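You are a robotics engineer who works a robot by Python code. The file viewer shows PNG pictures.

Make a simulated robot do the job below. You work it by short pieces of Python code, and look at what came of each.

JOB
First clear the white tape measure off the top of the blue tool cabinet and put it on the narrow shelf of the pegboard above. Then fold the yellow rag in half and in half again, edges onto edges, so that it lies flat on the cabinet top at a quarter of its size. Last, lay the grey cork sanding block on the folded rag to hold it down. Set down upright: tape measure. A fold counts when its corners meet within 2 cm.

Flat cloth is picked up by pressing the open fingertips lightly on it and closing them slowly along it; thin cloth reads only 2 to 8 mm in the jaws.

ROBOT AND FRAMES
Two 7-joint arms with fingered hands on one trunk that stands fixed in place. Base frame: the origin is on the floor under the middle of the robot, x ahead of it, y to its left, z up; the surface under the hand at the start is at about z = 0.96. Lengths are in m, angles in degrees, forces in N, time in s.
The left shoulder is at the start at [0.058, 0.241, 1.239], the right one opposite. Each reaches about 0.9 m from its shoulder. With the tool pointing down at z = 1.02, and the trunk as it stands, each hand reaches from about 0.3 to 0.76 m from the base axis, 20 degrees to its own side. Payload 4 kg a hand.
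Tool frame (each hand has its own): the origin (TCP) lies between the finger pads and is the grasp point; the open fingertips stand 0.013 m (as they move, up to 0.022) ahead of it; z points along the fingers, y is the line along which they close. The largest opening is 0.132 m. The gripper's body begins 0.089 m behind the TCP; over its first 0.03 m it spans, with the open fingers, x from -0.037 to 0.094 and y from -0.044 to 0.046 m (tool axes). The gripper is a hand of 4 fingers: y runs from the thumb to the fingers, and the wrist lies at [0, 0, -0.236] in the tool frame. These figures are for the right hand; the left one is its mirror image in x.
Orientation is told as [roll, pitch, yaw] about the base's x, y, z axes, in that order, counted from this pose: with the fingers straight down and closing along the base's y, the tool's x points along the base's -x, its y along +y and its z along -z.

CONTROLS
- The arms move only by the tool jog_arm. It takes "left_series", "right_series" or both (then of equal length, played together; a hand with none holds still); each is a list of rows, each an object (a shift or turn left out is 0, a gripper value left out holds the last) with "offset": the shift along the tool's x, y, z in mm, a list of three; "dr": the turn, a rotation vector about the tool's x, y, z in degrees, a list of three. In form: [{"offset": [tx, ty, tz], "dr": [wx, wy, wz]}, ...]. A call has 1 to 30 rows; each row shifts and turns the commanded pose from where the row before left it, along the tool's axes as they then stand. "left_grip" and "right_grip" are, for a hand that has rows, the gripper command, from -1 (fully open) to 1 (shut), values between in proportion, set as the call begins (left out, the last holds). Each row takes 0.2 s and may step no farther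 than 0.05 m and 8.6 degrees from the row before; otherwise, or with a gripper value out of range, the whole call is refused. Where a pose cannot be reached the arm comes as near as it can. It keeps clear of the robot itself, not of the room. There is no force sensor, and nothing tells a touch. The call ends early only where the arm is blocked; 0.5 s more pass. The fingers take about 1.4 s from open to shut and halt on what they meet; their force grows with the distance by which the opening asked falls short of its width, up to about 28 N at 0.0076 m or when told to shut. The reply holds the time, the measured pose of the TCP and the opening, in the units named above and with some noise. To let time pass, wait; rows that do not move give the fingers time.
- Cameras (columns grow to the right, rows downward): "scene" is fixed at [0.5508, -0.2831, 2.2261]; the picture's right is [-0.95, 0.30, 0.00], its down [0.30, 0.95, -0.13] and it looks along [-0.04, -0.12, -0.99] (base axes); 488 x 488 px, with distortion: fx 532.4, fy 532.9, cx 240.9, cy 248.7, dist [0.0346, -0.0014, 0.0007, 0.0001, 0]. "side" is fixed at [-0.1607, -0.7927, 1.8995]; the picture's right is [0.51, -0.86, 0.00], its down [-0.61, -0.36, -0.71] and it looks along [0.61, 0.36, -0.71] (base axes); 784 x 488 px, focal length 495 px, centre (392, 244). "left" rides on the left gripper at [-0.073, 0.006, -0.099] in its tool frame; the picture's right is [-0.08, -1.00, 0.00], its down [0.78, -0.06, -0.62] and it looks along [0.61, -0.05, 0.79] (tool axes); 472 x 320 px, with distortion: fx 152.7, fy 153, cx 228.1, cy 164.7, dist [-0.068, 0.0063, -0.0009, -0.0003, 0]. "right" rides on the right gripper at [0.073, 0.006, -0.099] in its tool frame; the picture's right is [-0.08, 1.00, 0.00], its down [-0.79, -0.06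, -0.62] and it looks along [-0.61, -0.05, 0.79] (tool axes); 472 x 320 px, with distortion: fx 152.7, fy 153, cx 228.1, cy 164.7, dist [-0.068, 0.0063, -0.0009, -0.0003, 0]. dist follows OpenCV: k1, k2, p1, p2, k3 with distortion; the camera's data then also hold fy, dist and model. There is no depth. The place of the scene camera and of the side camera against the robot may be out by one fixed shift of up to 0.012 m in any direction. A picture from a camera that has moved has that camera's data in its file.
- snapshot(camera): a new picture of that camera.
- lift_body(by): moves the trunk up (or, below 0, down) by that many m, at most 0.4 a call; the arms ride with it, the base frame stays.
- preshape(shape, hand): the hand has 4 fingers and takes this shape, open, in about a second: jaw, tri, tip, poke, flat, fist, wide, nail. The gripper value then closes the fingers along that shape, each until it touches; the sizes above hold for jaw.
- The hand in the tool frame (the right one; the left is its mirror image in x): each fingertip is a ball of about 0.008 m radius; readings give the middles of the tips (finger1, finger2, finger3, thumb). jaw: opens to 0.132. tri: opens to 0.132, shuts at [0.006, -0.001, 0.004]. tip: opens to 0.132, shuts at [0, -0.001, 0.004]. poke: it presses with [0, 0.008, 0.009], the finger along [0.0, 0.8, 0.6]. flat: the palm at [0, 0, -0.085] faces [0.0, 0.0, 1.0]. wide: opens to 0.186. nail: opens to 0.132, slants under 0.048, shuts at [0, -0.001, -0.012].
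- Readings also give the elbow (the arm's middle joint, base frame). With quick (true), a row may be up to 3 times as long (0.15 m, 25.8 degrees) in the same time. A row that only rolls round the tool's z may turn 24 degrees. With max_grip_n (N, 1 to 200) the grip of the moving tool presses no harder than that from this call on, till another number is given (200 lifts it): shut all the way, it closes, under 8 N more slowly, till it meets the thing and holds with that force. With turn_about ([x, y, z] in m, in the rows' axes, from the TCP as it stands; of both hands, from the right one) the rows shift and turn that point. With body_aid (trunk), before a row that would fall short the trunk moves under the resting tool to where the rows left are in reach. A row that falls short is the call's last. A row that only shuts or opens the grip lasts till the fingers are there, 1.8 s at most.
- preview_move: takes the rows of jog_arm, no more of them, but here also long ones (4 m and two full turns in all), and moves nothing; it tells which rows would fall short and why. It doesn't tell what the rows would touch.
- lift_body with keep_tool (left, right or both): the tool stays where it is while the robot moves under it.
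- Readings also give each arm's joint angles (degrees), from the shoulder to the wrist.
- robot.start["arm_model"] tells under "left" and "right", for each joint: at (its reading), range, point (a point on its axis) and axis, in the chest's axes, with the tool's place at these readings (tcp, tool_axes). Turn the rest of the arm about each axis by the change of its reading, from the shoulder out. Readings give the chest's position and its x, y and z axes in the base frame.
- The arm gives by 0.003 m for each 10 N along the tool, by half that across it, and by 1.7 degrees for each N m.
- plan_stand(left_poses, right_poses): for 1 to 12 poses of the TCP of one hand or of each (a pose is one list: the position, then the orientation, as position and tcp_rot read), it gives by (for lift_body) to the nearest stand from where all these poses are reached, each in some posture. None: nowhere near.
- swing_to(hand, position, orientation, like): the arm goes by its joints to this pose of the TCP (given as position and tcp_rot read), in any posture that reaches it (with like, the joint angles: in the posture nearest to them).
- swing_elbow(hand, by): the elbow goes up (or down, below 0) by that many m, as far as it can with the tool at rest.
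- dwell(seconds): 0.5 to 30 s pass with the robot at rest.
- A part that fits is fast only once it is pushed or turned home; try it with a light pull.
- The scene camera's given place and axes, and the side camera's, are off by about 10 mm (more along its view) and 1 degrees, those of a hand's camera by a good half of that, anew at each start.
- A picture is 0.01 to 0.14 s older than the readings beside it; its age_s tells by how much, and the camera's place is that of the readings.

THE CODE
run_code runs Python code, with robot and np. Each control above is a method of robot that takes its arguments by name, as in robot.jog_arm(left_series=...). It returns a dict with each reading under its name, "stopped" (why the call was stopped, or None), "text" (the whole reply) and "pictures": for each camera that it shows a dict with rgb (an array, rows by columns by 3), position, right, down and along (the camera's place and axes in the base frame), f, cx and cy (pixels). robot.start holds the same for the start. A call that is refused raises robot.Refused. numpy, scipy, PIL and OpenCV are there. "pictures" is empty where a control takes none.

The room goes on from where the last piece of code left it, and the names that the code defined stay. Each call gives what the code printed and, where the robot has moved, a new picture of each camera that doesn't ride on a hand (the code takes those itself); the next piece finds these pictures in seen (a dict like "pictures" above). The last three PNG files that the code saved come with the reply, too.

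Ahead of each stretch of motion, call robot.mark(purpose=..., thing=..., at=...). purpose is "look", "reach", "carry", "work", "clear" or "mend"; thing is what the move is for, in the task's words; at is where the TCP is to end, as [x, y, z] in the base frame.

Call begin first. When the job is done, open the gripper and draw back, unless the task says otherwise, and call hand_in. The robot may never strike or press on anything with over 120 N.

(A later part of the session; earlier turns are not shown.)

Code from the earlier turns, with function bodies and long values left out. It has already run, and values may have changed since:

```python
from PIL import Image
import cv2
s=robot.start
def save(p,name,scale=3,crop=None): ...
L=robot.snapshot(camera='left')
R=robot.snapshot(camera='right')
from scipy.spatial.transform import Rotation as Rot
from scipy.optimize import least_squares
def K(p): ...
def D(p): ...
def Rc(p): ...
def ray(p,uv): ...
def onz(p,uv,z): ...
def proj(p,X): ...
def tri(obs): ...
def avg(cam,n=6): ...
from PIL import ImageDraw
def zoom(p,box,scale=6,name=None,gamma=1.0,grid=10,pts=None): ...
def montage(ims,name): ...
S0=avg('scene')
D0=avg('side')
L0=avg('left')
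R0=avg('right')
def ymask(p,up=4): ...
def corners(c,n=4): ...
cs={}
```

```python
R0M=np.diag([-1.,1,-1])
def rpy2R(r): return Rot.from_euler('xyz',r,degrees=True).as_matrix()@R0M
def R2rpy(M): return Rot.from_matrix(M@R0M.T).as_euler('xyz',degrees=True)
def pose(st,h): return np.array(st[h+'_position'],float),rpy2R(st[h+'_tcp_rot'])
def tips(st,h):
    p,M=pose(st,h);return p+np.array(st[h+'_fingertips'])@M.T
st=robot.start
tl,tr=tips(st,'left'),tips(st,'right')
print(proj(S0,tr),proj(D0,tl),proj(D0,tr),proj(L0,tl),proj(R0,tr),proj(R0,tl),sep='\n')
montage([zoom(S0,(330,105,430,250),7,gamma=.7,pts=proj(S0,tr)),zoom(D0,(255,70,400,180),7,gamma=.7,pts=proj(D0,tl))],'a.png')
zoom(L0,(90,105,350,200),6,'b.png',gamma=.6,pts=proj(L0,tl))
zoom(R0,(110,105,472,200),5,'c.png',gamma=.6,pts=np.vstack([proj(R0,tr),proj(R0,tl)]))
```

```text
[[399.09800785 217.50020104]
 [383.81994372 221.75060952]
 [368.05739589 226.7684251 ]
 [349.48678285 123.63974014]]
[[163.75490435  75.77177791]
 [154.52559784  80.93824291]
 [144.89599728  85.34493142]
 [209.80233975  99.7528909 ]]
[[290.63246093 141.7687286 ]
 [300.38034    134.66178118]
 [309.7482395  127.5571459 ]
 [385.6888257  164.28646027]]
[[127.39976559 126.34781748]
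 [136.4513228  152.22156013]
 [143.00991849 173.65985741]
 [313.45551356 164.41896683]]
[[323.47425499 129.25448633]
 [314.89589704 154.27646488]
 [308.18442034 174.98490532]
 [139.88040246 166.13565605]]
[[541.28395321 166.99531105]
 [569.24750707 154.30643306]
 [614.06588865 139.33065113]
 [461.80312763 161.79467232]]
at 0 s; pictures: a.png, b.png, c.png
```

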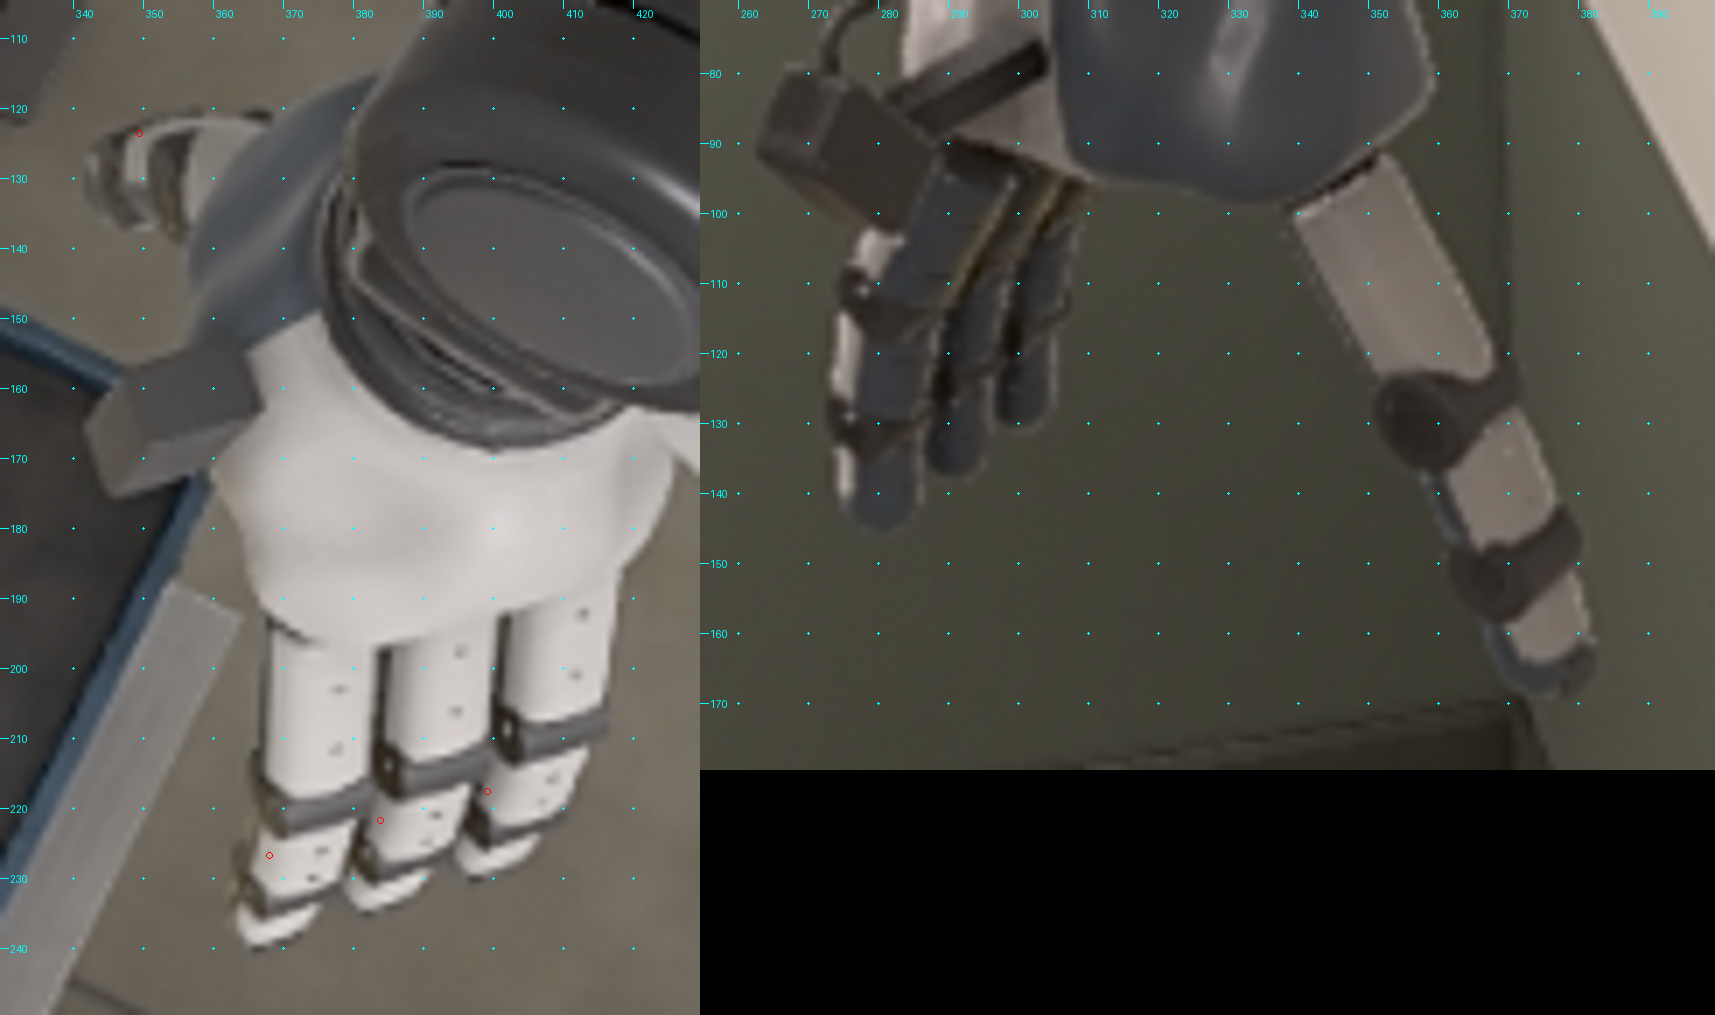

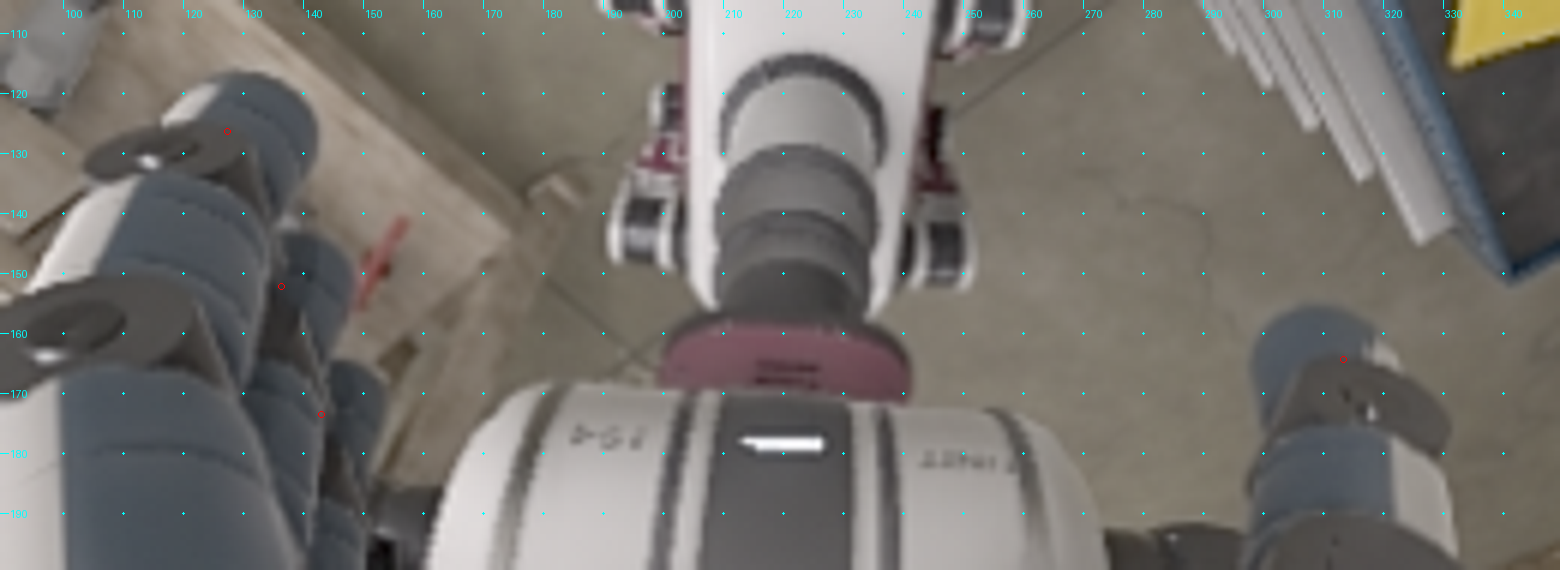

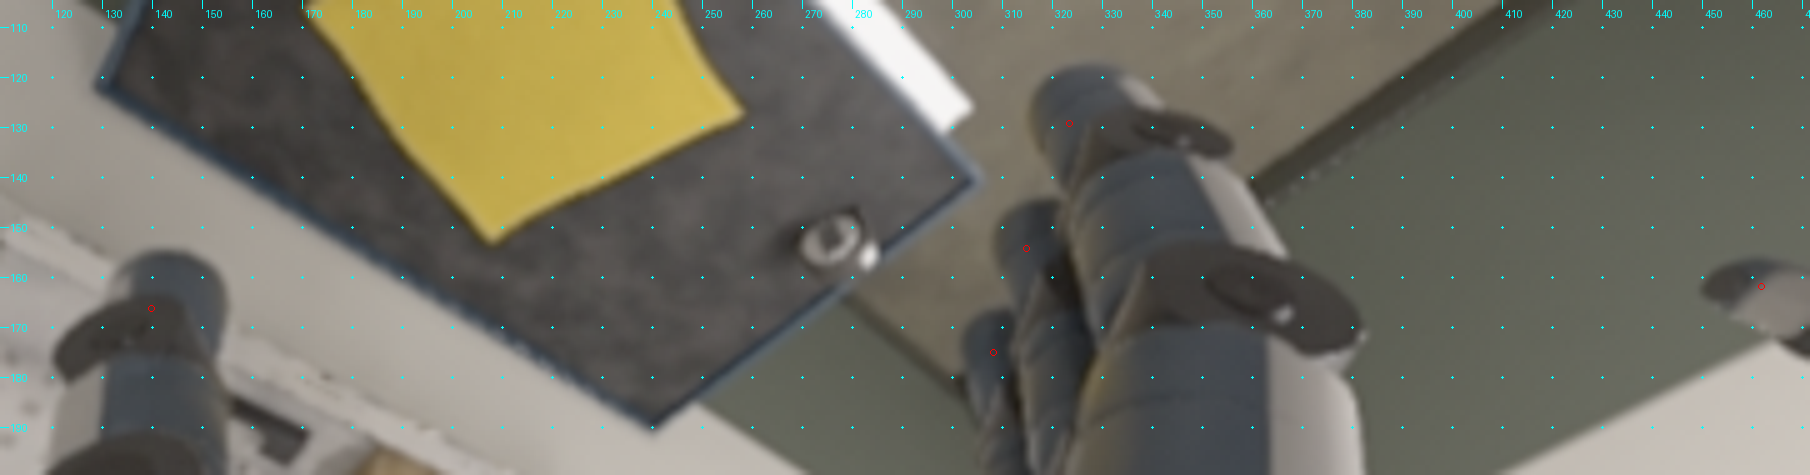

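```python
frames={'S0':('scene',S0),'D0':('side',D0),'L0':('left',L0),'R0':('right',R0)}
obs=[] # (frame, point, uv, sigma)
def ob(pt,sig=.6,**kw):
    for f,uv in kw.items(): obs.append((f,pt,np.array(uv,float),sig))
# rag corners: A near(robot side), B left, C far, E right
ob('A',S0=(318.0,234.8),D0=(346.8,355.0),L0=(331.6,115.6),R0=(227.4,68.0))
ob('B',S0=(238.7,312.2),D0=(360.4,264.9),L0=(330.0,37.7),R0=(258.2,127.2))
ob('C',S0=(162.3,230.2),D0=(466.5,271.5),L0=(420.2,6.4),R0=(207.6,153.0))
ob('E',S0=(241.7,156.1),D0=(470.2,364.3),L0=(401.2,94.2),R0=(170.6,105.9))
# cabinet rim corners (outer top)
ob('kFL',1,S0=(236.3,422.5),D0=(307.5,213.5),R0=(306.3,140.3))
ob('kBL',1,S0=(60.3,330),D0=(460,189.3),R0=(240,191.5))
ob('kBR',1,D0=(573,390),R0=(128,122),L0=(452,90.5))
ob('kFR',1.2,D0=(355,445),R0=(182.3,15.3),L0=(341,152))
ob('hL',.8,S0=(258.5,407.8),D0=(298.8,237.8),R0=(304.2,126),L0=(258,17.5))
ob('hR',.8,S0=(363.7,192.6),R0=(203,18.6),L0=(326,145.3))
ob('btn',.6,S0=(202.4,378.7),D0=(349.5,206.3),R0=(283.2,155.7))
ob('w1',.8,S0=(155.3,175.0),D0=(490,183.3),R0=(184.5,197.5))
ob('w2',.8,S0=(121.7,158.0),D0=(522.3,178.5),R0=(174.3,208.3))
ob('w3',.8,S0=(85,222),D0=(495.3,140.8),R0=(208,224.5))
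ob('w4',1,S0=(117.8,243.3),D0=(466,145.3),R0=(219,213))
ob('shLipR',1,S0=(224,69.7),D0=(535.5,279),R0=(110,151))
ob('shLipL',1,S0=(83.5,328.8),D0=(437.8,117))
ob('shBackR',1.2,S0=(181.5,51.5),D0=(586,275.5),R0=(105,169.5))
ob('shBackL',1.5,S0=(37.5,302.5),D0=(472.5,116.5))
ob('hk1',1,S0=(89,227),D0=(476,64.8))
ob('hk1b',1,S0=(40.5,201.5),D0=(514.5,60.5))
ob('hk2',1,S0=(165,91.5),D0=(528,128))
ob('hk2b',1,S0=(117.8,67.7),D0=(573,122))
ob('b1',.8,S0=(292.8,144.5),D0=(437.5,407),R0=(163.5,71.3),L0=(380,126))
ob('b2',.8,S0=(279,158.3),D0=(437.5,384),R0=(173.3,83.3),L0=(381.5,115.3))
ob('b3',.8,S0=(249.7,130),D0=(486.5,384.7),R0=(154.5,99.5),L0=(407.7,107.5))
ob('b4',.8,S0=(262,117.3),D0=(489,407.5),R0=(145.3,89.3),L0=(405.5,117))
known={}
for i in range(4): known['r0_%d'%i]=tr[i];known['l0_%d'%i]=tl[i]
ob('r0_0',1.2,D0=(280.3,140.3),R0=(326.5,128.5));ob('r0_1',1.2,D0=(290.8,133.3),R0=(317.5,153.5));ob('r0_2',1.2,D0=(300.8,126.5),R0=(310.5,174.5));ob('r0_3',1.2,D0=(374.5,163),R0=(143.5,165.5))
ob('r0_0',2,S0=(399.5,223.5));ob('r0_1',2,S0=(384,228.5));ob('r0_2',2,S0=(368.5,233.5));ob('r0_3',2,S0=(348.5,131))
ob('l0_0',1.5,L0=(131,128));ob('l0_1',1.5,L0=(139,152));ob('l0_2',1.5,L0=(146,172.5));ob('l0_3',1.5,L0=(308.5,165.5))
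ob('l0_3',2,R0=(460,161.5),D0=(203.5,97))
cams=['scene','side','left','right']
corr={c:np.zeros(6) for c in cams}
def cor(p,cam,x=None):
    x=corr[cam] if x is None else x
    M=Rc(p);q=dict(p);q['position']=np.array(p['position'])+M.T@x[:3]
    M2=Rot.from_rotvec(x[3:]).as_matrix()@M
    q['right'],q['down'],q['along']=M2;return q
flat=[['A','B','C','E'],['kFL','kBL','kBR','kFR'],['w1','w2','w3','w4'],['b1','b2','b3','b4'],['shLipR','shLipL'],['shBackR','shBackL'],['hL','hR']]
zpri={'A':(0.962,.006)}
P={}
def BA(verbose=True):
    names=sorted({o[1] for o in obs}-set(known))
    X0=[P[n] if n in P else tri([(cor(frames[f][1],frames[f][0]),uv) for f,pt,uv,s in obs if pt==n])[0] for n in names]
    x0=np.concatenate([corr[c] for c in cams]+X0)
    fo={f:[o for o in obs if o[0]==f] for f in frames}
    def res(x,det=False):
        pts=dict(known);pts.update({n:x[24+3*i:27+3*i] for i,n in enumerate(names)})
        r=[];dd=[]
        for f,(c,p) in frames.items():
            if not fo[f]: continue
            i=cams.index(c);q=cor(p,c,x[6*i:6*i+6])
            e=proj(q,[pts[o[1]] for o in fo[f]])-np.array([o[2] for o in fo[f]])
            r+=list((e/np.array([o[3] for o in fo[f]])[:,None]).ravel());dd+=[(f,o[1],ee.round(1).tolist()) for o,ee in zip(fo[f],e)]
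        for i,c in enumerate(cams):
            sp,sr=(np.array([.009,.009,.014]),np.radians(.8)) if i<2 else(np.array([.004,.004,.006]),np.radians(.5))
            r+=list(x[6*i:6*i+3]/sp)+list(x[6*i+3:6*i+6]/sr)
        for g in flat:
            z=np.array([pts[n][2] for n in g]);r+=list((z-z.mean())/.0007)
        for n,(z,s) in zpri.items(): r.append((pts[n][2]-z)/s)
        return (dd,pts) if det else np.array(r)
    sol=least_squares(res,x0,loss='soft_l1',x_scale=.01)
    for i,c in enumerate(cams): corr[c]=sol.x[6*i:6*i+6]
    dd,pts=res(sol.x,True);P.update({n:pts[n] for n in names})
    if verbose:
        print('cost',sol.cost)
        for c in cams: print(c,(corr[c][:3]*1000).round(1),np.degrees(corr[c][3:]).round(2))
        for n in names: print(n,P[n].round(4))
        print([d for d in dd if np.hypot(*d[2])>1.3])
BA()
```

```text
cost 26.192997172227226
scene [-12.3  -6.3   3.3] [-0.32 -0.96 -0.45]
side [14.7 -0.1 -4.5] [ 0.26 -0.05  0.  ]
left [ 1.1  1.3 -6. ] [-0.74 -0.08  0.61]
right [-3.9  0.9 -0.9] [-0.05 -0.41  0.04]
A [ 0.3027 -0.4229  0.9613]
B [ 0.5405 -0.3044  0.9614]
C [ 0.6566 -0.5477  0.9616]
E [ 0.4184 -0.6651  0.9614]
b1 [ 0.2906 -0.6507  0.9728]
b2 [ 0.3344 -0.6277  0.9728]
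b3 [ 0.3822 -0.7167  0.9731]
b4 [ 0.3417 -0.7395  0.9728]
btn [ 0.6628 -0.1916  1.0192]
hL [ 0.5652 -0.0785  0.9251]
hR [ 0.1527 -0.4922  0.9251]
hk1 [ 0.7157 -0.4817  1.4675]
hk1b [ 0.7714 -0.5385  1.4671]
hk2 [ 0.5535 -0.6438  1.467 ]
hk2b [ 0.6097 -0.7007  1.466 ]
kBL [ 0.946  -0.3946  0.9666]
kBR [ 0.4665 -0.8734  0.9667]
kFL [ 0.623  -0.071   0.9666]
kFR [ 0.1446 -0.5494  0.9666]
shBackL [ 0.8825 -0.4295  1.2551]
shBackR [ 0.4995 -0.8097  1.2552]
shLipL [ 0.8143 -0.3606  1.2697]
shLipR [ 0.4331 -0.7411  1.27  ]
w1 [ 0.6135 -0.5814  1.2873]
w2 [ 0.6621 -0.6302  1.2872]
w3 [ 0.7578 -0.5341  1.2876]
w4 [ 0.712  -0.4834  1.2872]
[('S0', 'w3', [-0.0, 1.8]), ('D0', 'shLipL', [-1.4, -1.3]), ('D0', 'l0_3', [-1.4, 1.0]), ('R0', 'w1', [0.3, 2.1]), ('R0', 'w4', [0.3, 3.2])]
at 0 s; pictures: none, as the robot has not moved
```

```python
AM=robot.start['arm_model']
def fk(h,q,full=False):
    m=AM[h];Rm=np.eye(3);t=np.zeros(3);pts=[];axs=[]
    for i in range(7):
        a=np.array(m['axis'][i]);a=a/np.linalg.norm(a);p=np.array(m['point'][i])
        pts.append(Rm@p+t);axs.append(Rm@a)
        Ri=Rot.from_rotvec(a*np.radians(q[i]-m['at'][i])).as_matrix()
        t=t+Rm@(p-Ri@p);Rm=Rm@Ri
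    pos=Rm@np.array(m['tcp'])+t;M=Rm@np.array(m['tool_axes']).T
    return (pos,M,np.array(pts),np.array(axs)) if full else (pos,M)
def chest(st): return np.array(st['chest position']),np.array(st['chest axes']).T
def fkb(h,q,st):
    c,C=chest(st);p,M,pts,axs=fk(h,q,True);return c+C@p,C@M,c+pts@C.T,axs@C.T
for h in('left','right'): print(fkb(h,st[h+'_joint angles'],st)[:2])
def ik(h,p,M,q0,st,w=1e-4):
    lim=np.array(AM[h]['range']);c,C=chest(st);pc=C.T@(p-c);Mc=C.T@M
    q=np.clip(np.array(q0,float),lim[:,0]+.5,lim[:,1]-.5)
    for it in range(80):
        a,B,pts,axs=fk(h,q,True)
        e=np.r_[pc-a,.3*Rot.from_matrix(Mc@B.T).as_rotvec()]
        if np.linalg.norm(e)<2e-4: break
        J=np.vstack([np.cross(axs,a-pts).T,.3*axs.T])
        for k in range(3):
            dq=np.degrees(J.T@np.linalg.solve(J@J.T+w*np.eye(6),e))
            bad=((q<=lim[:,0]+.6)&(dq<0))|((q>=lim[:,1]-.6)&(dq>0))
            if not bad.any(): break
            J[:,bad]=0
        dq*=min(1,15/max(1e-9,np.abs(dq).max()))
        q=np.clip(q+dq,lim[:,0]+.5,lim[:,1]-.5)
    return q,np.linalg.norm(e)
Tt=np.array([1,1,0])/2**.5;Nn=np.array([1,-1,0])/2**.5;Z=np.array([0,0,1.])
def tn(X): X=np.asarray(X);return np.stack([X@Tt,X@Nn,X@Z],-1)
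def W(t,n,z): return t*Tt+n*Nn+z*Z
Sc=cor(S0,'scene');Dc=cor(D0,'side');Rcc=cor(R0,'right')
def onplane(p,uv,nrm,d0):
    d=ray(p,uv);o=np.array(p['position']);return o+d*(d0-o@nrm)/(d@nrm)
print('double hook',[tn(onplane(Dc,uv,Nn,.926)).round(3) for uv in[(466,10),(470,24),(466,21)]])
print('board left edge',tn(onplane(Dc,(447,113),Nn,.928)),tn(onplane(Dc,(457,10),Nn,.928)))
for n in P: print(n,tn(P[n]).round(3),end='; ')
# tape: face disc on the robot side
print()
print(tri([(Sc,(200.5,363.5)),(Dc,(358.4,217.8)),(Rcc,(275.5,152.3))]))
for z in(1.0,1.015,1.025): print(z,[onz(Sc,uv,z).round(4) for uv in[(180.7,368.5),(198,384.3),(191,355.7),(209.3,372.5)]])
print([onz(Dc,uv,.96).round(4) for uv in[(346,226),(370.5,226.5)]],onz(Sc,(212,375),.975))
```

```text
(array([ 0.38910874, -0.00159936,  1.44283034]), array([[-9.99997052e-01,  2.27191531e-04, -5.05908624e-04],
       [ 2.27019400e-04,  9.99999930e-01,  2.96736810e-04],
       [ 5.05976005e-04,  2.96650675e-04, -9.99997033e-01]]))
(array([ 0.32033001, -0.42353712,  1.49450576]), array([[-1.00003610e+00,  2.36050274e-03,  1.01561933e-03],
       [ 2.39264000e-03,  1.00000013e+00, -5.77358539e-05],
       [-1.01355640e-03, -1.23705782e-04, -1.00003704e+00]]))
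double hook [array([0.432, 0.926, 1.468]), array([0.4  , 0.926, 1.448]), array([0.425, 0.926, 1.446])]
board left edge [0.4981193  0.928      1.16172532] [0.49291925 0.928      1.44620818]
A [-0.085  0.513  0.961]; B [0.167 0.597 0.961]; C [0.077 0.852 0.962]; E [-0.174  0.766  0.961]; b1 [-0.255  0.666  0.973]; b2 [-0.207  0.68   0.973]; b3 [-0.237  0.777  0.973]; b4 [-0.281  0.765  0.973]; btn [0.333 0.604 1.019]; hL [0.344 0.455 0.925]; hR [-0.24   0.456  0.925]; hk1 [0.166 0.847 1.467]; hk1b [0.165 0.926 1.467]; hk2 [-0.064  0.847  1.467]; hk2b [-0.064  0.927  1.466]; kBL [0.39  0.948 0.967]; kBR [-0.288  0.947  0.967]; kFL [0.39  0.491 0.967]; kFR [-0.286  0.491  0.967]; shBackL [0.32  0.928 1.255]; shBackR [-0.219  0.926  1.255]; shLipL [0.321 0.831 1.27 ]; shLipR [-0.218  0.83   1.27 ]; w1 [0.023 0.845 1.287]; w2 [0.023 0.914 1.287]; w3 [0.158 0.914 1.288]; w4 [0.162 0.845 1.287]; 
(array([ 0.65874741, -0.22223227,  0.99427838]), [[0.2, 0.1], [0.1, 0.0], [0.0, 0.0]])
1.0 [array([ 0.704 , -0.2261,  1.    ]), array([ 0.6773, -0.1813,  1.    ]), array([ 0.6738, -0.2458,  1.    ]), array([ 0.6457, -0.198 ,  1.    ])]
1.015 [array([ 0.7022, -0.227 ,  1.015 ]), array([ 0.6759, -0.1826,  1.015 ]), array([ 0.6724, -0.2464,  1.015 ]), array([ 0.6446, -0.1991,  1.015 ])]
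1.025 [array([ 0.701 , -0.2275,  1.025 ]), array([ 0.6749, -0.1836,  1.025 ]), array([ 0.6715, -0.2468,  1.025 ]), array([ 0.6439, -0.1999,  1.025 ])]
[array([ 0.6436, -0.1886,  0.96  ]), array([ 0.6765, -0.2483,  0.96  ])] [ 0.64319285 -0.18879814  0.975     ]
at 0 s; pictures: none, as the robot has not moved
```

```python
def ori(head,tilt,flip=False,roll=0):
    # tool z leans by tilt from straight down toward heading; y horizontal (left of heading; right of it if flip)
    hd=np.array([np.cos(np.radians(head)),np.sin(np.radians(head)),0])
    z=hd*np.sin(np.radians(tilt))-Z*np.cos(np.radians(tilt));y=np.cross(Z,hd)*(-1 if flip else 1)
    M=np.array([np.cross(y,z),y,z]).T
    if roll: M=Rot.from_rotvec(hd*np.radians(roll)).as_matrix()@M
    return M
def pl(p,M): return [float(x) for x in np.r_[p,R2rpy(M)]]
tape=np.array([.6739,-.2135,.999]);shelf=W(.245,.879,1.255+.039)
q0=st['right_joint angles']
rng=np.random.default_rng(0)
def sols(h,p,M,st,n=25):
    lim=np.array(AM[h]['range']);out=[]
    for i in range(n):
        q,e=ik(h,p,M,rng.uniform(lim[:,0],lim[:,1]),st)
        if e<1e-3: out.append(q)
    return out
for flip in(False,True):
    for nm,p,M in[('tape',tape,ori(-60,50,flip)),('shelf',shelf,ori(-45,50,flip)),('shelf up',shelf+.04*Z,ori(-45,50,flip))]:
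        q,e=ik('right',p,M,q0,st);print(flip,nm,q.round(0),round(e,4),fkb('right',q,st)[2][3].round(2))
e1=P['B']-P['A']+P['C']-P['E'];e1[2]=0;e1/=np.linalg.norm(e1);e2=np.cross(e1,Z)
print(e1,e2)
for tilt in(0,15,25,35,45):
    for flip in(False,True):
        a=P['A']+.02*(e1+e2);b=P['B']+.02*(-e1+e2)
        r=robot.plan_stand(left_poses=[pl(a,ori(-64,tilt,flip)),pl(b,ori(-64,tilt,flip))])
        print(tilt,flip,r['text'])
```

```text
False tape [120. -22.   3.  74. -59. -51.  33.] 0.0 [ 0.35 -0.11  1.36]
False shelf [116.  -9. -71.  35.  45. -55. -65.] 0.0 [ 0.38 -0.22  1.37]
False shelf up [116.  -1. -73.  16.  43. -65. -59.] 0.0001 [ 0.37 -0.27  1.37]
True tape [ 120.  -22.    2.   74.  -58.  -51. -147.] 0.0001 [ 0.35 -0.11  1.36]
True shelf [ 148.   20.   15.   66.  -95.  -49. -172.] 0.1842 [ 0.26 -0.35  1.49]
True shelf up [ 147.   15.    9.   68.  -89.  -44. -172.] 0.1244 [ 0.27 -0.32  1.5 ]
[0.89605531 0.44394243 0.        ] [ 0.44394243 -0.89605531  0.        ]
0 False by: None
0 True by: None
15 False by: None
15 True by: None
25 False by: None
25 True by: None
35 False by: None
35 True by: None
45 False by: None
45 True by: None
at 0 s; pictures: scene, side
```

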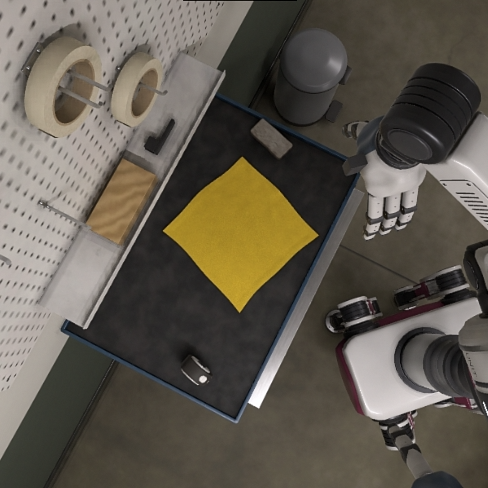

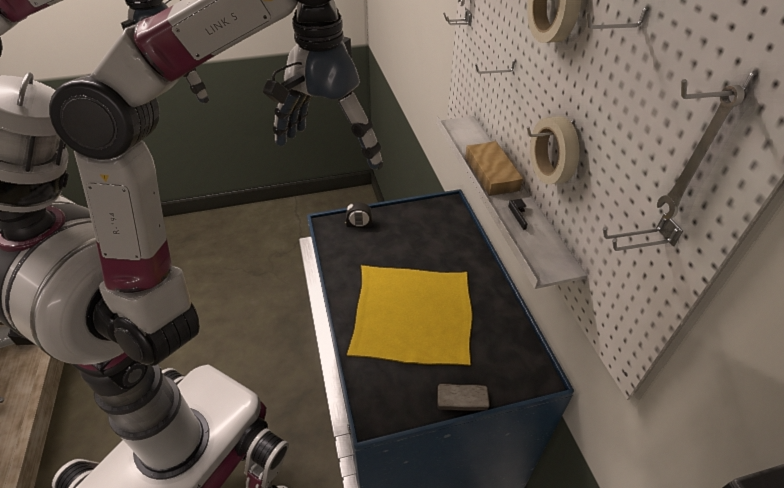

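```python
import time
def reach_ok(h,p,M,st,n=6):
    lim=np.array(AM[h]['range'])
    seeds=[st[h+'_joint angles']]+[rng.uniform(lim[:,0],lim[:,1]) for i in range(n)]
    best=(None,9)
    for s_ in seeds:
        q,e=ik(h,p,M,s_,st)
        if e<best[1]: best=(q,e)
        if e<1e-3: break
    return best
for nm,p in[('A',P['A']+.02*(e1+e2)),('B',P['B']+.02*(e2-e1))]:
    for tilt in(30,45,60):
        for head in(-45,-64,-85):
            q,e=reach_ok('left',p,ori(head,tilt),st,3)
            r=robot.plan_stand(left_poses=[pl(p,ori(head,tilt))])
            print(nm,tilt,head,q.round(0),round(e,3),r['text'])
```

```text
A 30 -45 [ 102.  -22.   69.   93. -126.  -45. -172.] 0.135 by: None
A 30 -64 [ 83. -22.  80.  74.  65.  66. -33.] 0.18 by: None
A 30 -85 [ 66. -22.  99.  69.  55.  72. -72.] 0.149 by: None
A 45 -45 [  51.  -22.   94.   86. -164.  -72.  144.] 0.078 by: None
A 45 -64 [ 60. -22.  92.  79.  32.  68. -45.] 0.109 by: None
A 45 -85 [  77.  -22.   81.   72. -117.  -43.  115.] 0.07 by: None
A 60 -45 [ 54. -22.  81.  87.  -1.  69. -17.] 0.076 by: None
A 60 -64 [  67.  -22.   79.   84. -164.  -49.  156.] 0.026 by: None
A 60 -85 [ 74. -22.  77.  76.  40.  26. -48.] 0.0 by: None
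B 30 -45 [ 87. -22.  80.  55.  72.  57. -46.] 0.045 by: None
B 30 -64 [ 86. -22.  83.  50. -98. -53. 103.] 0.023 by: None
B 30 -85 [ 80. -22.  94.  42. -93. -59.  69.] 0.022 by: None
B 45 -45 [  93.  -22.   68.   66. -124.  -42.  158.] 0.0 by: None
B 45 -64 [101. -22.  54.  64. -90. -18. 126.] 0.0 by: None
B 45 -85 [ 92. -20.  63.  51. -45. -29.  53.] 0.0 by: -0.2
B 60 -45 [ 95. -22.  56.  74.  24.  40.  16.] 0.0 by: None
B 60 -64 [103. -22.  44.  72.  -9.  16.  49.] 0.0 by: -0.1
B 60 -85 [ 77. -10.  82.  58. -63. -23.  48.] 0.0 by: -0.2
at 0 s; pictures: scene, side
```

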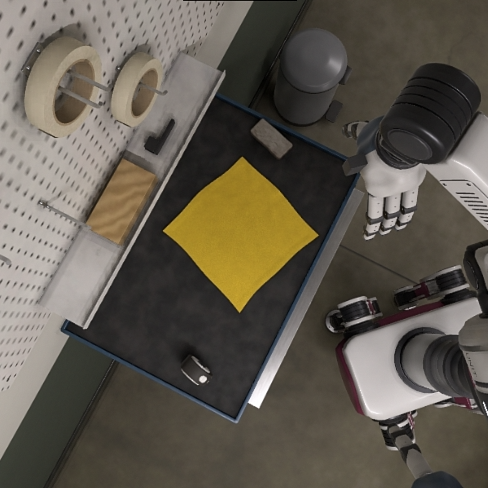

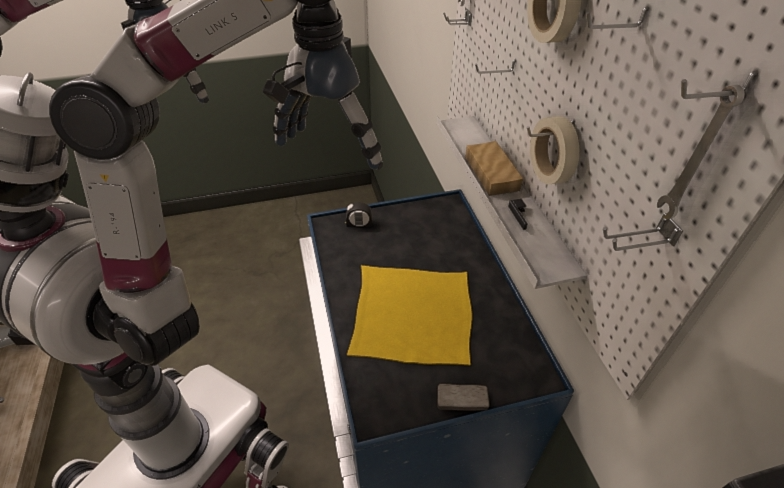

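```python
from scipy.spatial.transform import Slerp
from scipy.interpolate import CubicSpline, PchipInterpolator
cmd={'right':pose(st,'right'),'left':pose(st,'left')}
def mkrows(start,poses):
    p,M=start;rows=[]
    for q,N in poses:
        rows.append({'offset':[float(x) for x in M.T@(q-p)*1000],'dr':[float(x) for x in np.degrees(Rot.from_matrix(M.T@N).as_rotvec())]});p,M=q,N
    return rows
def path(start,wps,step=.04,ang=7.5,ease=True,n=None):
    ps=np.array([start[0]]+[w[0] for w in wps]);Rs=Rot.from_matrix([start[1]]+[w[1] for w in wps])
    d=np.array([max(np.linalg.norm(ps[i+1]-ps[i])/step,np.degrees((Rs[i].inv()*Rs[i+1]).magnitude())/ang,1e-3) for i in range(len(ps)-1)])
    s=np.r_[0,np.cumsum(d)];f=PchipInterpolator(s,ps);sl=Slerp(s,Rs)
    N=n or max(1,int(np.ceil(s[-1]))+(2 if ease else 0))
    while True:
        w=np.ones(N)
        if ease and N>=4: w[0]=.45;w[1]=.85;w[-1]=.35;w[-2]=.75
        u=np.clip(np.cumsum(w)/w.sum()*s[-1],0,s[-1])
        out=[(f(x),sl(x).as_matrix()) for x in u]
        r=mkrows(start,out)
        if all(np.linalg.norm(x['offset'])<49 and np.linalg.norm(x['dr'])<8.5 for x in r): return out
        N+=1
def prev(poses,start=None,h='right'):
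    r=robot.preview_move(**{h+'_series':mkrows(start or cmd[h],poses)});print(r['text']);return r
def go(poses,grip=None,h='right',**kw):
    global st
    for i in range(0,len(poses),30):
        a={h+'_series':mkrows(cmd[h],poses[i:i+30])}
        if grip is not None: a[h+'_grip']=float(grip)
        r=robot.jog_arm(**a,**kw);st=r;cmd[h]=poses[i:i+30][-1]
        p,M=pose(r,h)
        print('t',r['t'],'stopped',r['stopped'],'pos',p,'err mm',((p-cmd[h][0])*1000).round(1),'rot err',np.degrees(Rot.from_matrix(M@cmd[h][1].T).as_rotvec()).round(1),'open',r[h+'_opening'],'q',r[h+'_joint angles'],'elbow',r[h+'_elbow'],'chest',r['chest position'])
        if r['stopped']: print(r['text']);break
    return r
def hold(n=1,h='right'): return [cmd[h]]*n
def G(opening): return 1-2*opening/.132
tilt=50
Mt=ori(-60,tilt);Ms=ori(-45,tilt)
pre=tape-.10*Mt[:,2]+.02*Z
wp=[(pre,Mt),(tape,Mt),(tape+.1*Z,Mt),(W(.26,.72,1.30),Ms),(shelf+.035*Z,Ms),(shelf,Ms)]
r=prev(wp)
for q in sols('right',tape,Mt,st,20): print(q.round(0),fkb('right',q,st)[2][3].round(2))
```

```text
right hand would fall short: row 1, 2, 3, 4, 5 (row 1: the arm would meet the robot's body; short by 0.536 m and 70.0 degrees; another posture of the arm reaches the last pose; with body_aid the robot looks for a place from which the rows are in reach)
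right fingertips at the last pose, as now bent (base frame): [[0.839, -0.388, 1.273], [0.85, -0.399, 1.29], [0.86, -0.409, 1.308], [0.744, -0.503, 1.291]]
[ 56.   5. 136.  74. -14. 114. 172.] [ 0.35 -0.25  1.06]
[  82.   16.   90.   74. -143. -108.   23.] [ 0.39 -0.31  1.18]
[ 51.  -1. 146.  74. -27. 111. 163.] [ 0.34 -0.22  1.04]
[ 118.  -11.   17.   74.  104.   62. -141.] [ 0.37 -0.17  1.36]
[ 120.  -20.    5.   74.  119.   52. -146.] [ 0.35 -0.12  1.36]
[  51.   -1.  146.   74.  153. -111.  -17.] [ 0.34 -0.22  1.04]
[  88.   16.   80.   74. -134. -103.   28.] [ 0.4  -0.31  1.21]
[ 120.  -22.    2.   74.  123.   50. -147.] [ 0.35 -0.11  1.36]
[  92.   15.   74.   74.   52.  100. -150.] [ 0.4  -0.3   1.23]
[119. -13.  14.  74. -73. -59.  38.] [ 0.37 -0.15  1.36]
[  98.   12.   63.   74.   61.   94. -146.] [ 0.4  -0.29  1.27]
at 0 s; pictures: scene, side
```

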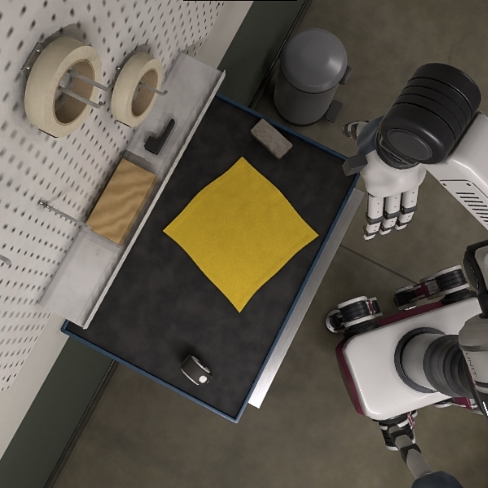

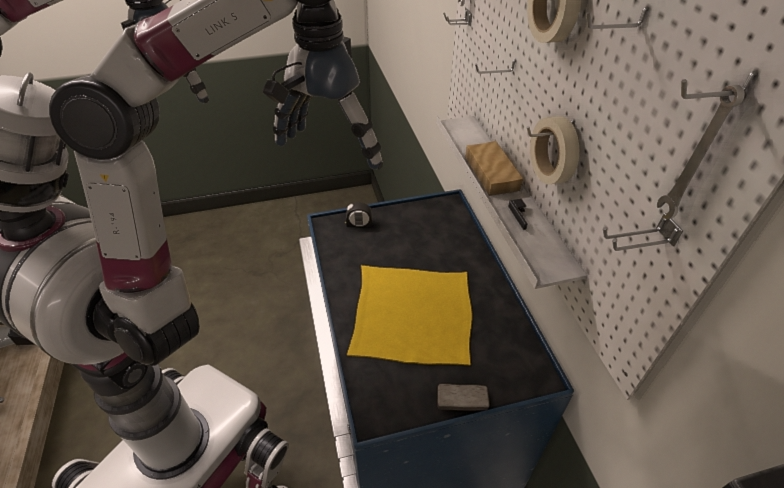

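```python
import io,contextlib
def pv(poses,start=None,h='right',**kw):
    r=robot.preview_move(**{h+'_series':mkrows(start or cmd[h],poses)},**kw);return r['text'].split('\nright fingertips')[0]
print(robot.preview_move(right_series=mkrows(cmd['right'],[(cmd['right'][0]-.05*Z,cmd['right'][1])])).keys())
pa=path(cmd['right'],[(pre,Mt),(tape,Mt)])
print(len(pa),pv(pa))
for via,Mv in[((.45,-.45,1.28),ori(-25,25)),((.50,-.42,1.2),ori(-20,30)),((.42,-.45,1.2),ori(-20,15)),((.55,-.35,1.15),ori(-30,40))]:
    pa=path(cmd['right'],[(np.array(via),Mv),(pre,Mt),(tape,Mt)])
    print(via,len(pa),pv(pa))
Mb=ori(30,45);preb=tape-.1*Mb[:,2]+.02*Z
pa=path(cmd['right'],[(preb,Mb),(tape,Mb)]);print('B',len(pa),pv(pa))
```

```text
dict_keys(['stopped', 'text', 'every row is in reach', 'right fingertips at the last pose, as now bent (base frame)', 'pictures'])
23 right hand would fall short: row 2, 3, 4, 5, 6, 7, 8, 9, 10, 11, 12, 13, 14, 15, 16, 17, 18, 19, 20, 21, 22, 23 (row 2: the arm would meet the robot's body; short by 0.018 m and 1.0 degrees; another posture of the arm reaches the last pose; with body_aid the robot looks for a place from which the rows are in reach)
(0.45, -0.45, 1.28) 22 right hand would fall short: row 9, 10, 11, 12, 13, 14, 15, 16, 17, 18 (row 9: the arm would meet the robot's body; short by 0.031 m and 4.0 degrees; another posture of the arm reaches the last pose; with body_aid the robot looks for a place from which the rows are in reach)
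(0.5, -0.42, 1.2) 24 right hand would fall short: row 13, 16 (row 13: the arm would meet the robot's body; short by 0.035 m and 5.0 degrees; another posture of the arm reaches the last pose; with body_aid the robot looks for a place from which the rows are in reach)
(0.42, -0.45, 1.2) 24 right hand would fall short: row 11, 14, 15, 16, 17 (row 11: the arm would meet the robot's body; short by 0.029 m and 5.0 degrees; another posture of the arm reaches the last pose; with body_aid the robot looks for a place from which the rows are in reach)
(0.55, -0.35, 1.15) 22 right hand would fall short: row 4, 5, 6, 7, 8, 9, 10, 11, 12, 13, 14, 15, 16, 17, 18, 19, 20 (row 4: the arm would meet the robot's body; short by 0.031 m and 3.0 degrees; another posture of the arm reaches the last pose; with body_aid the robot looks for a place from which the rows are in reach)
B 19 right hand would fall short: row 4, 5, 6, 7, 8, 9, 10, 11, 12, 13, 14, 15, 16, 17, 18, 19 (row 4: the arm would meet the robot's body; short by 0.016 m and 2.0 degrees; another posture of the arm reaches the last pose; with body_aid the robot looks for a place from which the rows are in reach)
at 0 s; pictures: scene, side
```

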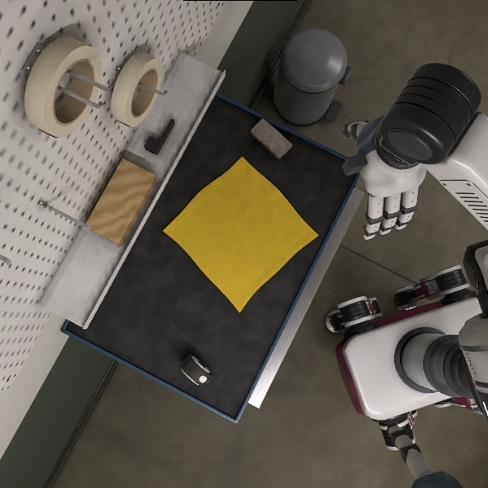

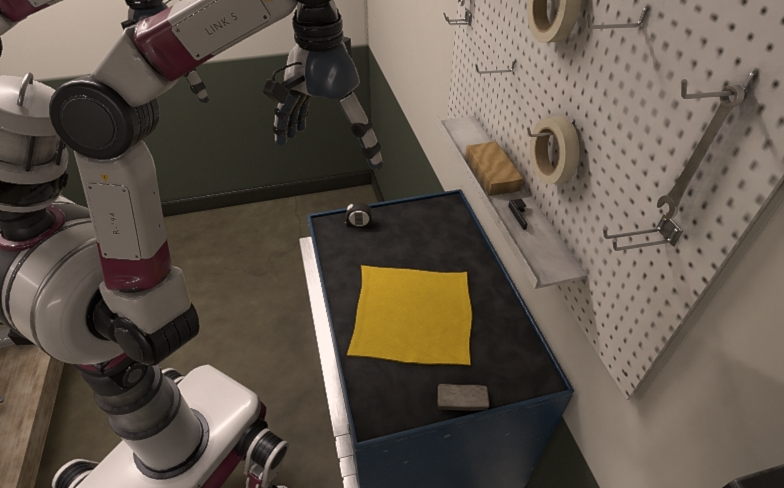

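```python
def pv2(pr,plf):
    n=len(pr);plf=plf+[plf[-1]]*(n-len(plf))
    r=robot.preview_move(right_series=mkrows(cmd['right'],pr),left_series=mkrows(cmd['left'],plf));return [l for l in r['text'].split('\n') if 'fingertips' not in l]
lp=path(cmd['left'],[(np.array([.38,.22,1.38]),ori(0,0))])
print(len(lp))
for via,Mv in[(None,None),((.45,-.45,1.28),ori(-25,25)),((.50,-.42,1.2),ori(-20,30)),((.55,-.35,1.15),ori(-30,40))]:
    pa=path(cmd['right'],([(np.array(via),Mv)] if via else [])+[(pre,Mt),(tape,Mt)])
    print(via,len(pa),pv2(pa,lp))
for via,Mv in[((.40,-.50,1.25),ori(-20,15)),((.45,-.50,1.15),ori(-20,25)),((.45,-.48,1.15),ori(-10,35)),((.50,-.45,1.12),ori(-10,35)),((.5,-.42,1.2),ori(0,40))]:
    pa=path(cmd['right'],[(np.array(via),Mv),(pre,Mt),(tape,Mt)])
    print(via,len(pa),pv(pa))
```

```text
8
None 23 ["right hand would fall short: row 2, 3, 4, 5, 6, 7, 8, 9, 10, 11, 12, 13, 14, 15, 16, 17, 18, 19, 20, 21, 22, 23 (row 2: the arm would meet the robot's body; short by 0.018 m and 1.0 degrees; another posture of the arm reaches the last pose; with body_aid the robot looks for a place from which the rows are in reach)"]
(0.45, -0.45, 1.28) 22 ["right hand would fall short: row 9, 10, 11, 12, 13, 14, 15, 16, 17, 18 (row 9: the arm would meet the robot's body; short by 0.031 m and 4.0 degrees; another posture of the arm reaches the last pose; with body_aid the robot looks for a place from which the rows are in reach)"]
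(0.5, -0.42, 1.2) 24 ["right hand would fall short: row 13, 16 (row 13: the arm would meet the robot's body; short by 0.035 m and 5.0 degrees; another posture of the arm reaches the last pose; with body_aid the robot looks for a place from which the rows are in reach)"]
(0.55, -0.35, 1.15) 22 ["right hand would fall short: row 4, 5, 6, 7, 8, 9, 10, 11, 12, 13, 14, 15, 16, 17, 18, 19, 20 (row 4: the arm would meet the robot's body; short by 0.031 m and 3.0 degrees; another posture of the arm reaches the last pose; with body_aid the robot looks for a place from which the rows are in reach)"]
(0.4, -0.5, 1.25) 25 right hand would fall short: row 11, 13, 14, 15, 17 (row 11: the arm would meet the robot's body; short by 0.008 m and 1.0 degrees; another posture of the arm reaches the last pose; with body_aid the robot looks for a place from which the rows are in reach)
(0.45, -0.5, 1.15) 28 right hand would fall short: row 16, 19 (row 16: the arm would meet the robot's body; short by 0.015 m and 1.0 degrees; another posture of the arm reaches the last pose; with body_aid the robot looks for a place from which the rows are in reach)
(0.45, -0.48, 1.15) 27 right hand would fall short: row 12, 21 (row 12: joint 1, 7 at its end (1 is at the shoulder); short by 0.008 m and 2.0 degrees; another posture of the arm reaches the last pose; with body_aid the robot looks for a place from which the rows are in reach)
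(0.5, -0.45, 1.12) 27 right hand would fall short: row 21 (row 21: the arm would meet the other arm; short by 0.021 m and 3.0 degrees; another posture of the arm reaches the last pose; with body_aid the robot looks for a place from which the rows are in reach)
(0.5, -0.42, 1.2) 24 right hand would fall short: row 11, 15, 16 (row 11: joint 1, 7 at its end (1 is at the shoulder); short by 0.012 m and 2.0 degrees; another posture of the arm reaches the last pose; with body_aid the robot looks for a place from which the rows are in reach)
at 0 s; pictures: scene, side
```

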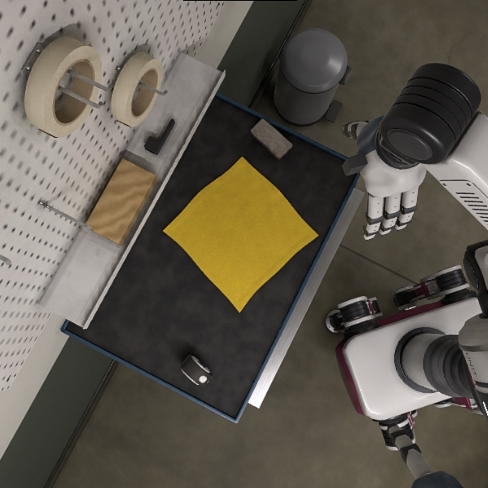

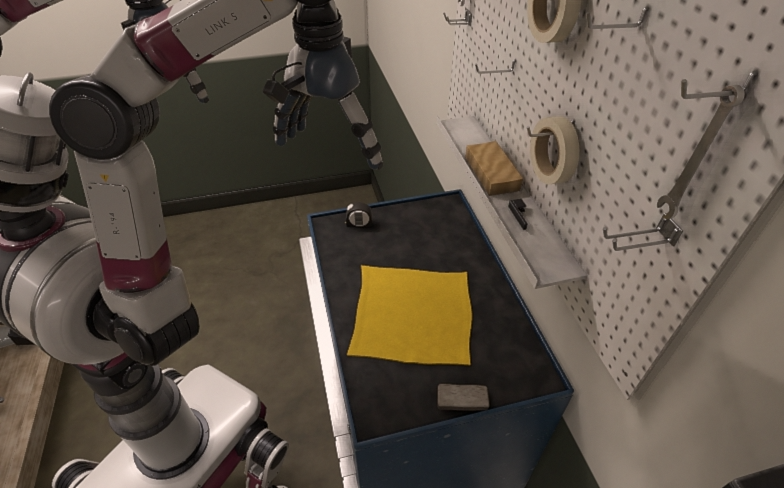

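```python
def swivel(h,p,M,q0,st,q3s):
    out=[];q=np.array(q0,float)
    for v in q3s:
        def f(x):
            qq=np.r_[x[:2],v,x[2:]];a,B,_,_=fkb(h,qq,st);return np.r_[a-p,.3*Rot.from_matrix(M@B.T).as_rotvec()]
        s_=least_squares(f,np.delete(q,2));q=np.r_[s_.x[:2],v,s_.x[2:]];out.append((q,np.linalg.norm(s_.fun)))
    return out
pre=tape-.085*Mt[:,2]+.015*Z
for nm,p,M,qi in[('pre',pre,Mt,[119,-13,14,74,-73,-59,38]),('tape',tape,Mt,[119,-13,14,74,-73,-59,38]),('shelf',W(.235,.879,1.322),Ms,[119,0,0,30,-30,-59,0])]:
    for q,e in swivel('right',p,M,qi,st,[0,15,30,45,60]): print(nm,q.round(0),round(e,4),fkb('right',q,st)[2][3].round(2))
qpre=swivel('right',pre,Mt,[119,-13,14,74,-73,-59,38],st,[15,30,38])[-1][0]
for a in np.linspace(0,1,11):
    q=np.array(q0)*(1-a)+a*qpre;p,M,pts,_=fkb('right',q,st);print(round(a,1),p.round(3),tn(p).round(2),'wrist',pts[5].round(2),'elbow',pts[3].round(2),M[:,2].round(2))
```

```text
pre [132. -34.   0.  79. -38. -51.  23.] 0.0 [ 0.29 -0.05  1.4 ]
pre [130. -22.  15.  79. -59. -61.  33.] 0.0 [ 0.32 -0.11  1.41]
pre [126. -10.  30.  79. -77. -73.  39.] 0.0 [ 0.35 -0.17  1.4 ]
pre [118.  -1.  45.  79. -92. -86.  40.] 0.0 [ 0.37 -0.22  1.37]
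pre [ 109.    6.   60.   79. -106.  -98.   38.] 0.0 [ 0.39 -0.25  1.33]
tape [120. -24.   0.  74. -55. -49.  32.] 0.0 [ 0.35 -0.1   1.36]
tape [118. -13.  15.  74. -74. -60.  38.] 0.0 [ 0.37 -0.16  1.36]
tape [114.  -3.  30.  74. -89. -72.  40.] 0.0 [ 0.38 -0.21  1.35]
tape [ 108.    6.   45.   74. -103.  -83.   39.] 0.0 [ 0.39 -0.25  1.31]
tape [ 100.   12.   60.   74. -116.  -93.   35.] 0.0 [ 0.4  -0.28  1.27]
shelf [128.   8.   0.  31. -39. -57. -43.] 0.0 [ 0.35 -0.29  1.42]
shelf [128.  12.  15.  31. -56. -60. -39.] 0.0 [ 0.35 -0.3   1.41]
shelf [126.  15.  30.  31. -71. -64. -37.] 0.0 [ 0.35 -0.32  1.41]
shelf [124.  18.  45.  31. -86. -68. -36.] 0.0 [ 0.35 -0.33  1.4 ]
shelf [ 121.   21.   60.   31. -100.  -72.  -36.] 0.0 [ 0.35 -0.34  1.39]
0.0 [ 0.32  -0.424  1.495] [-0.07  0.53  1.49] wrist [ 0.32 -0.42  1.73] elbow [ 0.14 -0.21  1.57] [ 0. -0. -1.]
0.1 [ 0.353 -0.426  1.452] [-0.05  0.55  1.45] wrist [ 0.4  -0.4   1.68] elbow [ 0.18 -0.21  1.56] [-0.2  -0.1  -0.98]
0.2 [ 0.385 -0.426  1.412] [-0.03  0.57  1.41] wrist [ 0.47 -0.37  1.63] elbow [ 0.21 -0.21  1.55] [-0.35 -0.23 -0.91]
0.3 [ 0.418 -0.424  1.372] [-0.    0.6   1.37] wrist [ 0.52 -0.34  1.56] elbow [ 0.23 -0.21  1.53] [-0.45 -0.38 -0.81]
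0.4 [ 0.453 -0.417  1.332] [0.03 0.62 1.33] wrist [ 0.56 -0.29  1.5 ] elbow [ 0.26 -0.21  1.52] [-0.47 -0.53 -0.7 ]
0.5 [ 0.491 -0.403  1.291] [0.06 0.63 1.29] wrist [ 0.59 -0.25  1.43] elbow [ 0.28 -0.21  1.5 ] [-0.43 -0.67 -0.61]
0.6 [ 0.53  -0.379  1.246] [0.11 0.64 1.25] wrist [ 0.6  -0.2   1.37] elbow [ 0.3  -0.2   1.48] [-0.31 -0.78 -0.54]
0.7 [ 0.567 -0.343  1.198] [0.16 0.64 1.2 ] wrist [ 0.6  -0.14  1.32] elbow [ 0.32 -0.2   1.46] [-0.16 -0.84 -0.52]
0.8 [ 0.6   -0.294  1.151] [0.22 0.63 1.15] wrist [ 0.59 -0.09  1.28] elbow [ 0.34 -0.2   1.43] [ 0.03 -0.85 -0.53]
0.9 [ 0.626 -0.231  1.106] [0.28 0.61 1.11] wrist [ 0.57 -0.05  1.24] elbow [ 0.35 -0.2   1.41] [ 0.21 -0.79 -0.58]
1.0 [ 0.641 -0.157  1.069] [0.34 0.56 1.07] wrist [ 0.55 -0.    1.22] elbow [ 0.36 -0.19  1.39] [ 0.38 -0.66 -0.64]
at 0 s; pictures: none, as the robot has not moved
```

```python
qpre=swivel('right',pre,Mt,[119,-13,14,74,-73,-59,38],st,[15,30,44])[-1][0]
robot.mark(purpose='reach',thing='white tape measure',at=[float(x) for x in tape])
r=robot.swing_to(hand='right',position=[float(x) for x in pre],orientation=[float(x) for x in R2rpy(Mt)],like=[float(x) for x in qpre])
print(r['text']);st=r;cmd['right']=(pre,Mt)
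R1=avg('right',4);S1=avg('scene',4);D1=avg('side',4);st1=st
def circ(c,nrm,r,n=24):
    a=np.cross(nrm,Z);a/=np.linalg.norm(a);return np.array([c+r*(np.cos(t)*a+np.sin(t)*Z) for t in np.linspace(0,2*np.pi,n,endpoint=False)])
nr=np.array([.866,.5,0]);tc=np.array([.6739,-.2135,.994])
mp=np.vstack([circ(tc+s_*.018*nr,nr,.034) for s_ in(-1,1)])
zoom(R1,(100,60,360,260),5,'a.png',gamma=.7,grid=20,pts=proj(cor(R1,'right'),mp))
zoom(R1,(0,0,472,320),3,'b.png',gamma=.7,grid=20,pts=proj(cor(R1,'right'),[P[k] for k in P]))
```

```text
t: 3.7
left_position: [0.3887, -0.001, 1.4438]
left_tcp_rot: [0.0, 0.0, 0.0]
left_opening: 0.1316
left_shape: jaw
left_fingertips: [[-0.0235, 0.0736, 0.005], [-0.0003, 0.0738, 0.0059], [0.0225, 0.074, 0.0051], [-0.0002, -0.0757, 0.0046]]
left_joint angles: [166.6, -4.1, 45.1, 59.6, -8.2, -106.5, 132.4]
left_elbow: [0.1706, 0.1928, 1.5613]
right_position: [0.6416, -0.1574, 1.0693]
right_tcp_rot: [-0.1, -50.2, -59.8]
right_opening: 0.1319
right_shape: jaw
right_fingertips: [[0.0225, 0.0745, 0.0046], [0.0002, 0.0739, 0.0046], [-0.023, 0.0741, 0.0049], [-0.0003, -0.0751, 0.0043]]
right_joint angles: [119.0, -1.0, 44.3, 78.8, -91.2, -85.7, 40.0]
right_elbow: [0.3715, -0.2142, 1.3741]
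trunk travel left (down, up): [-0.251, 0.1]
chest position: [0.0374, -0.0015, 1.2377]
chest axes: [[0.9995, 0.0, -0.0311], [0.0, 1.0, -0.0001], [0.0311, 0.0001, 0.9995]]
at 4 s; pictures: scene, side, a.png, b.png
```

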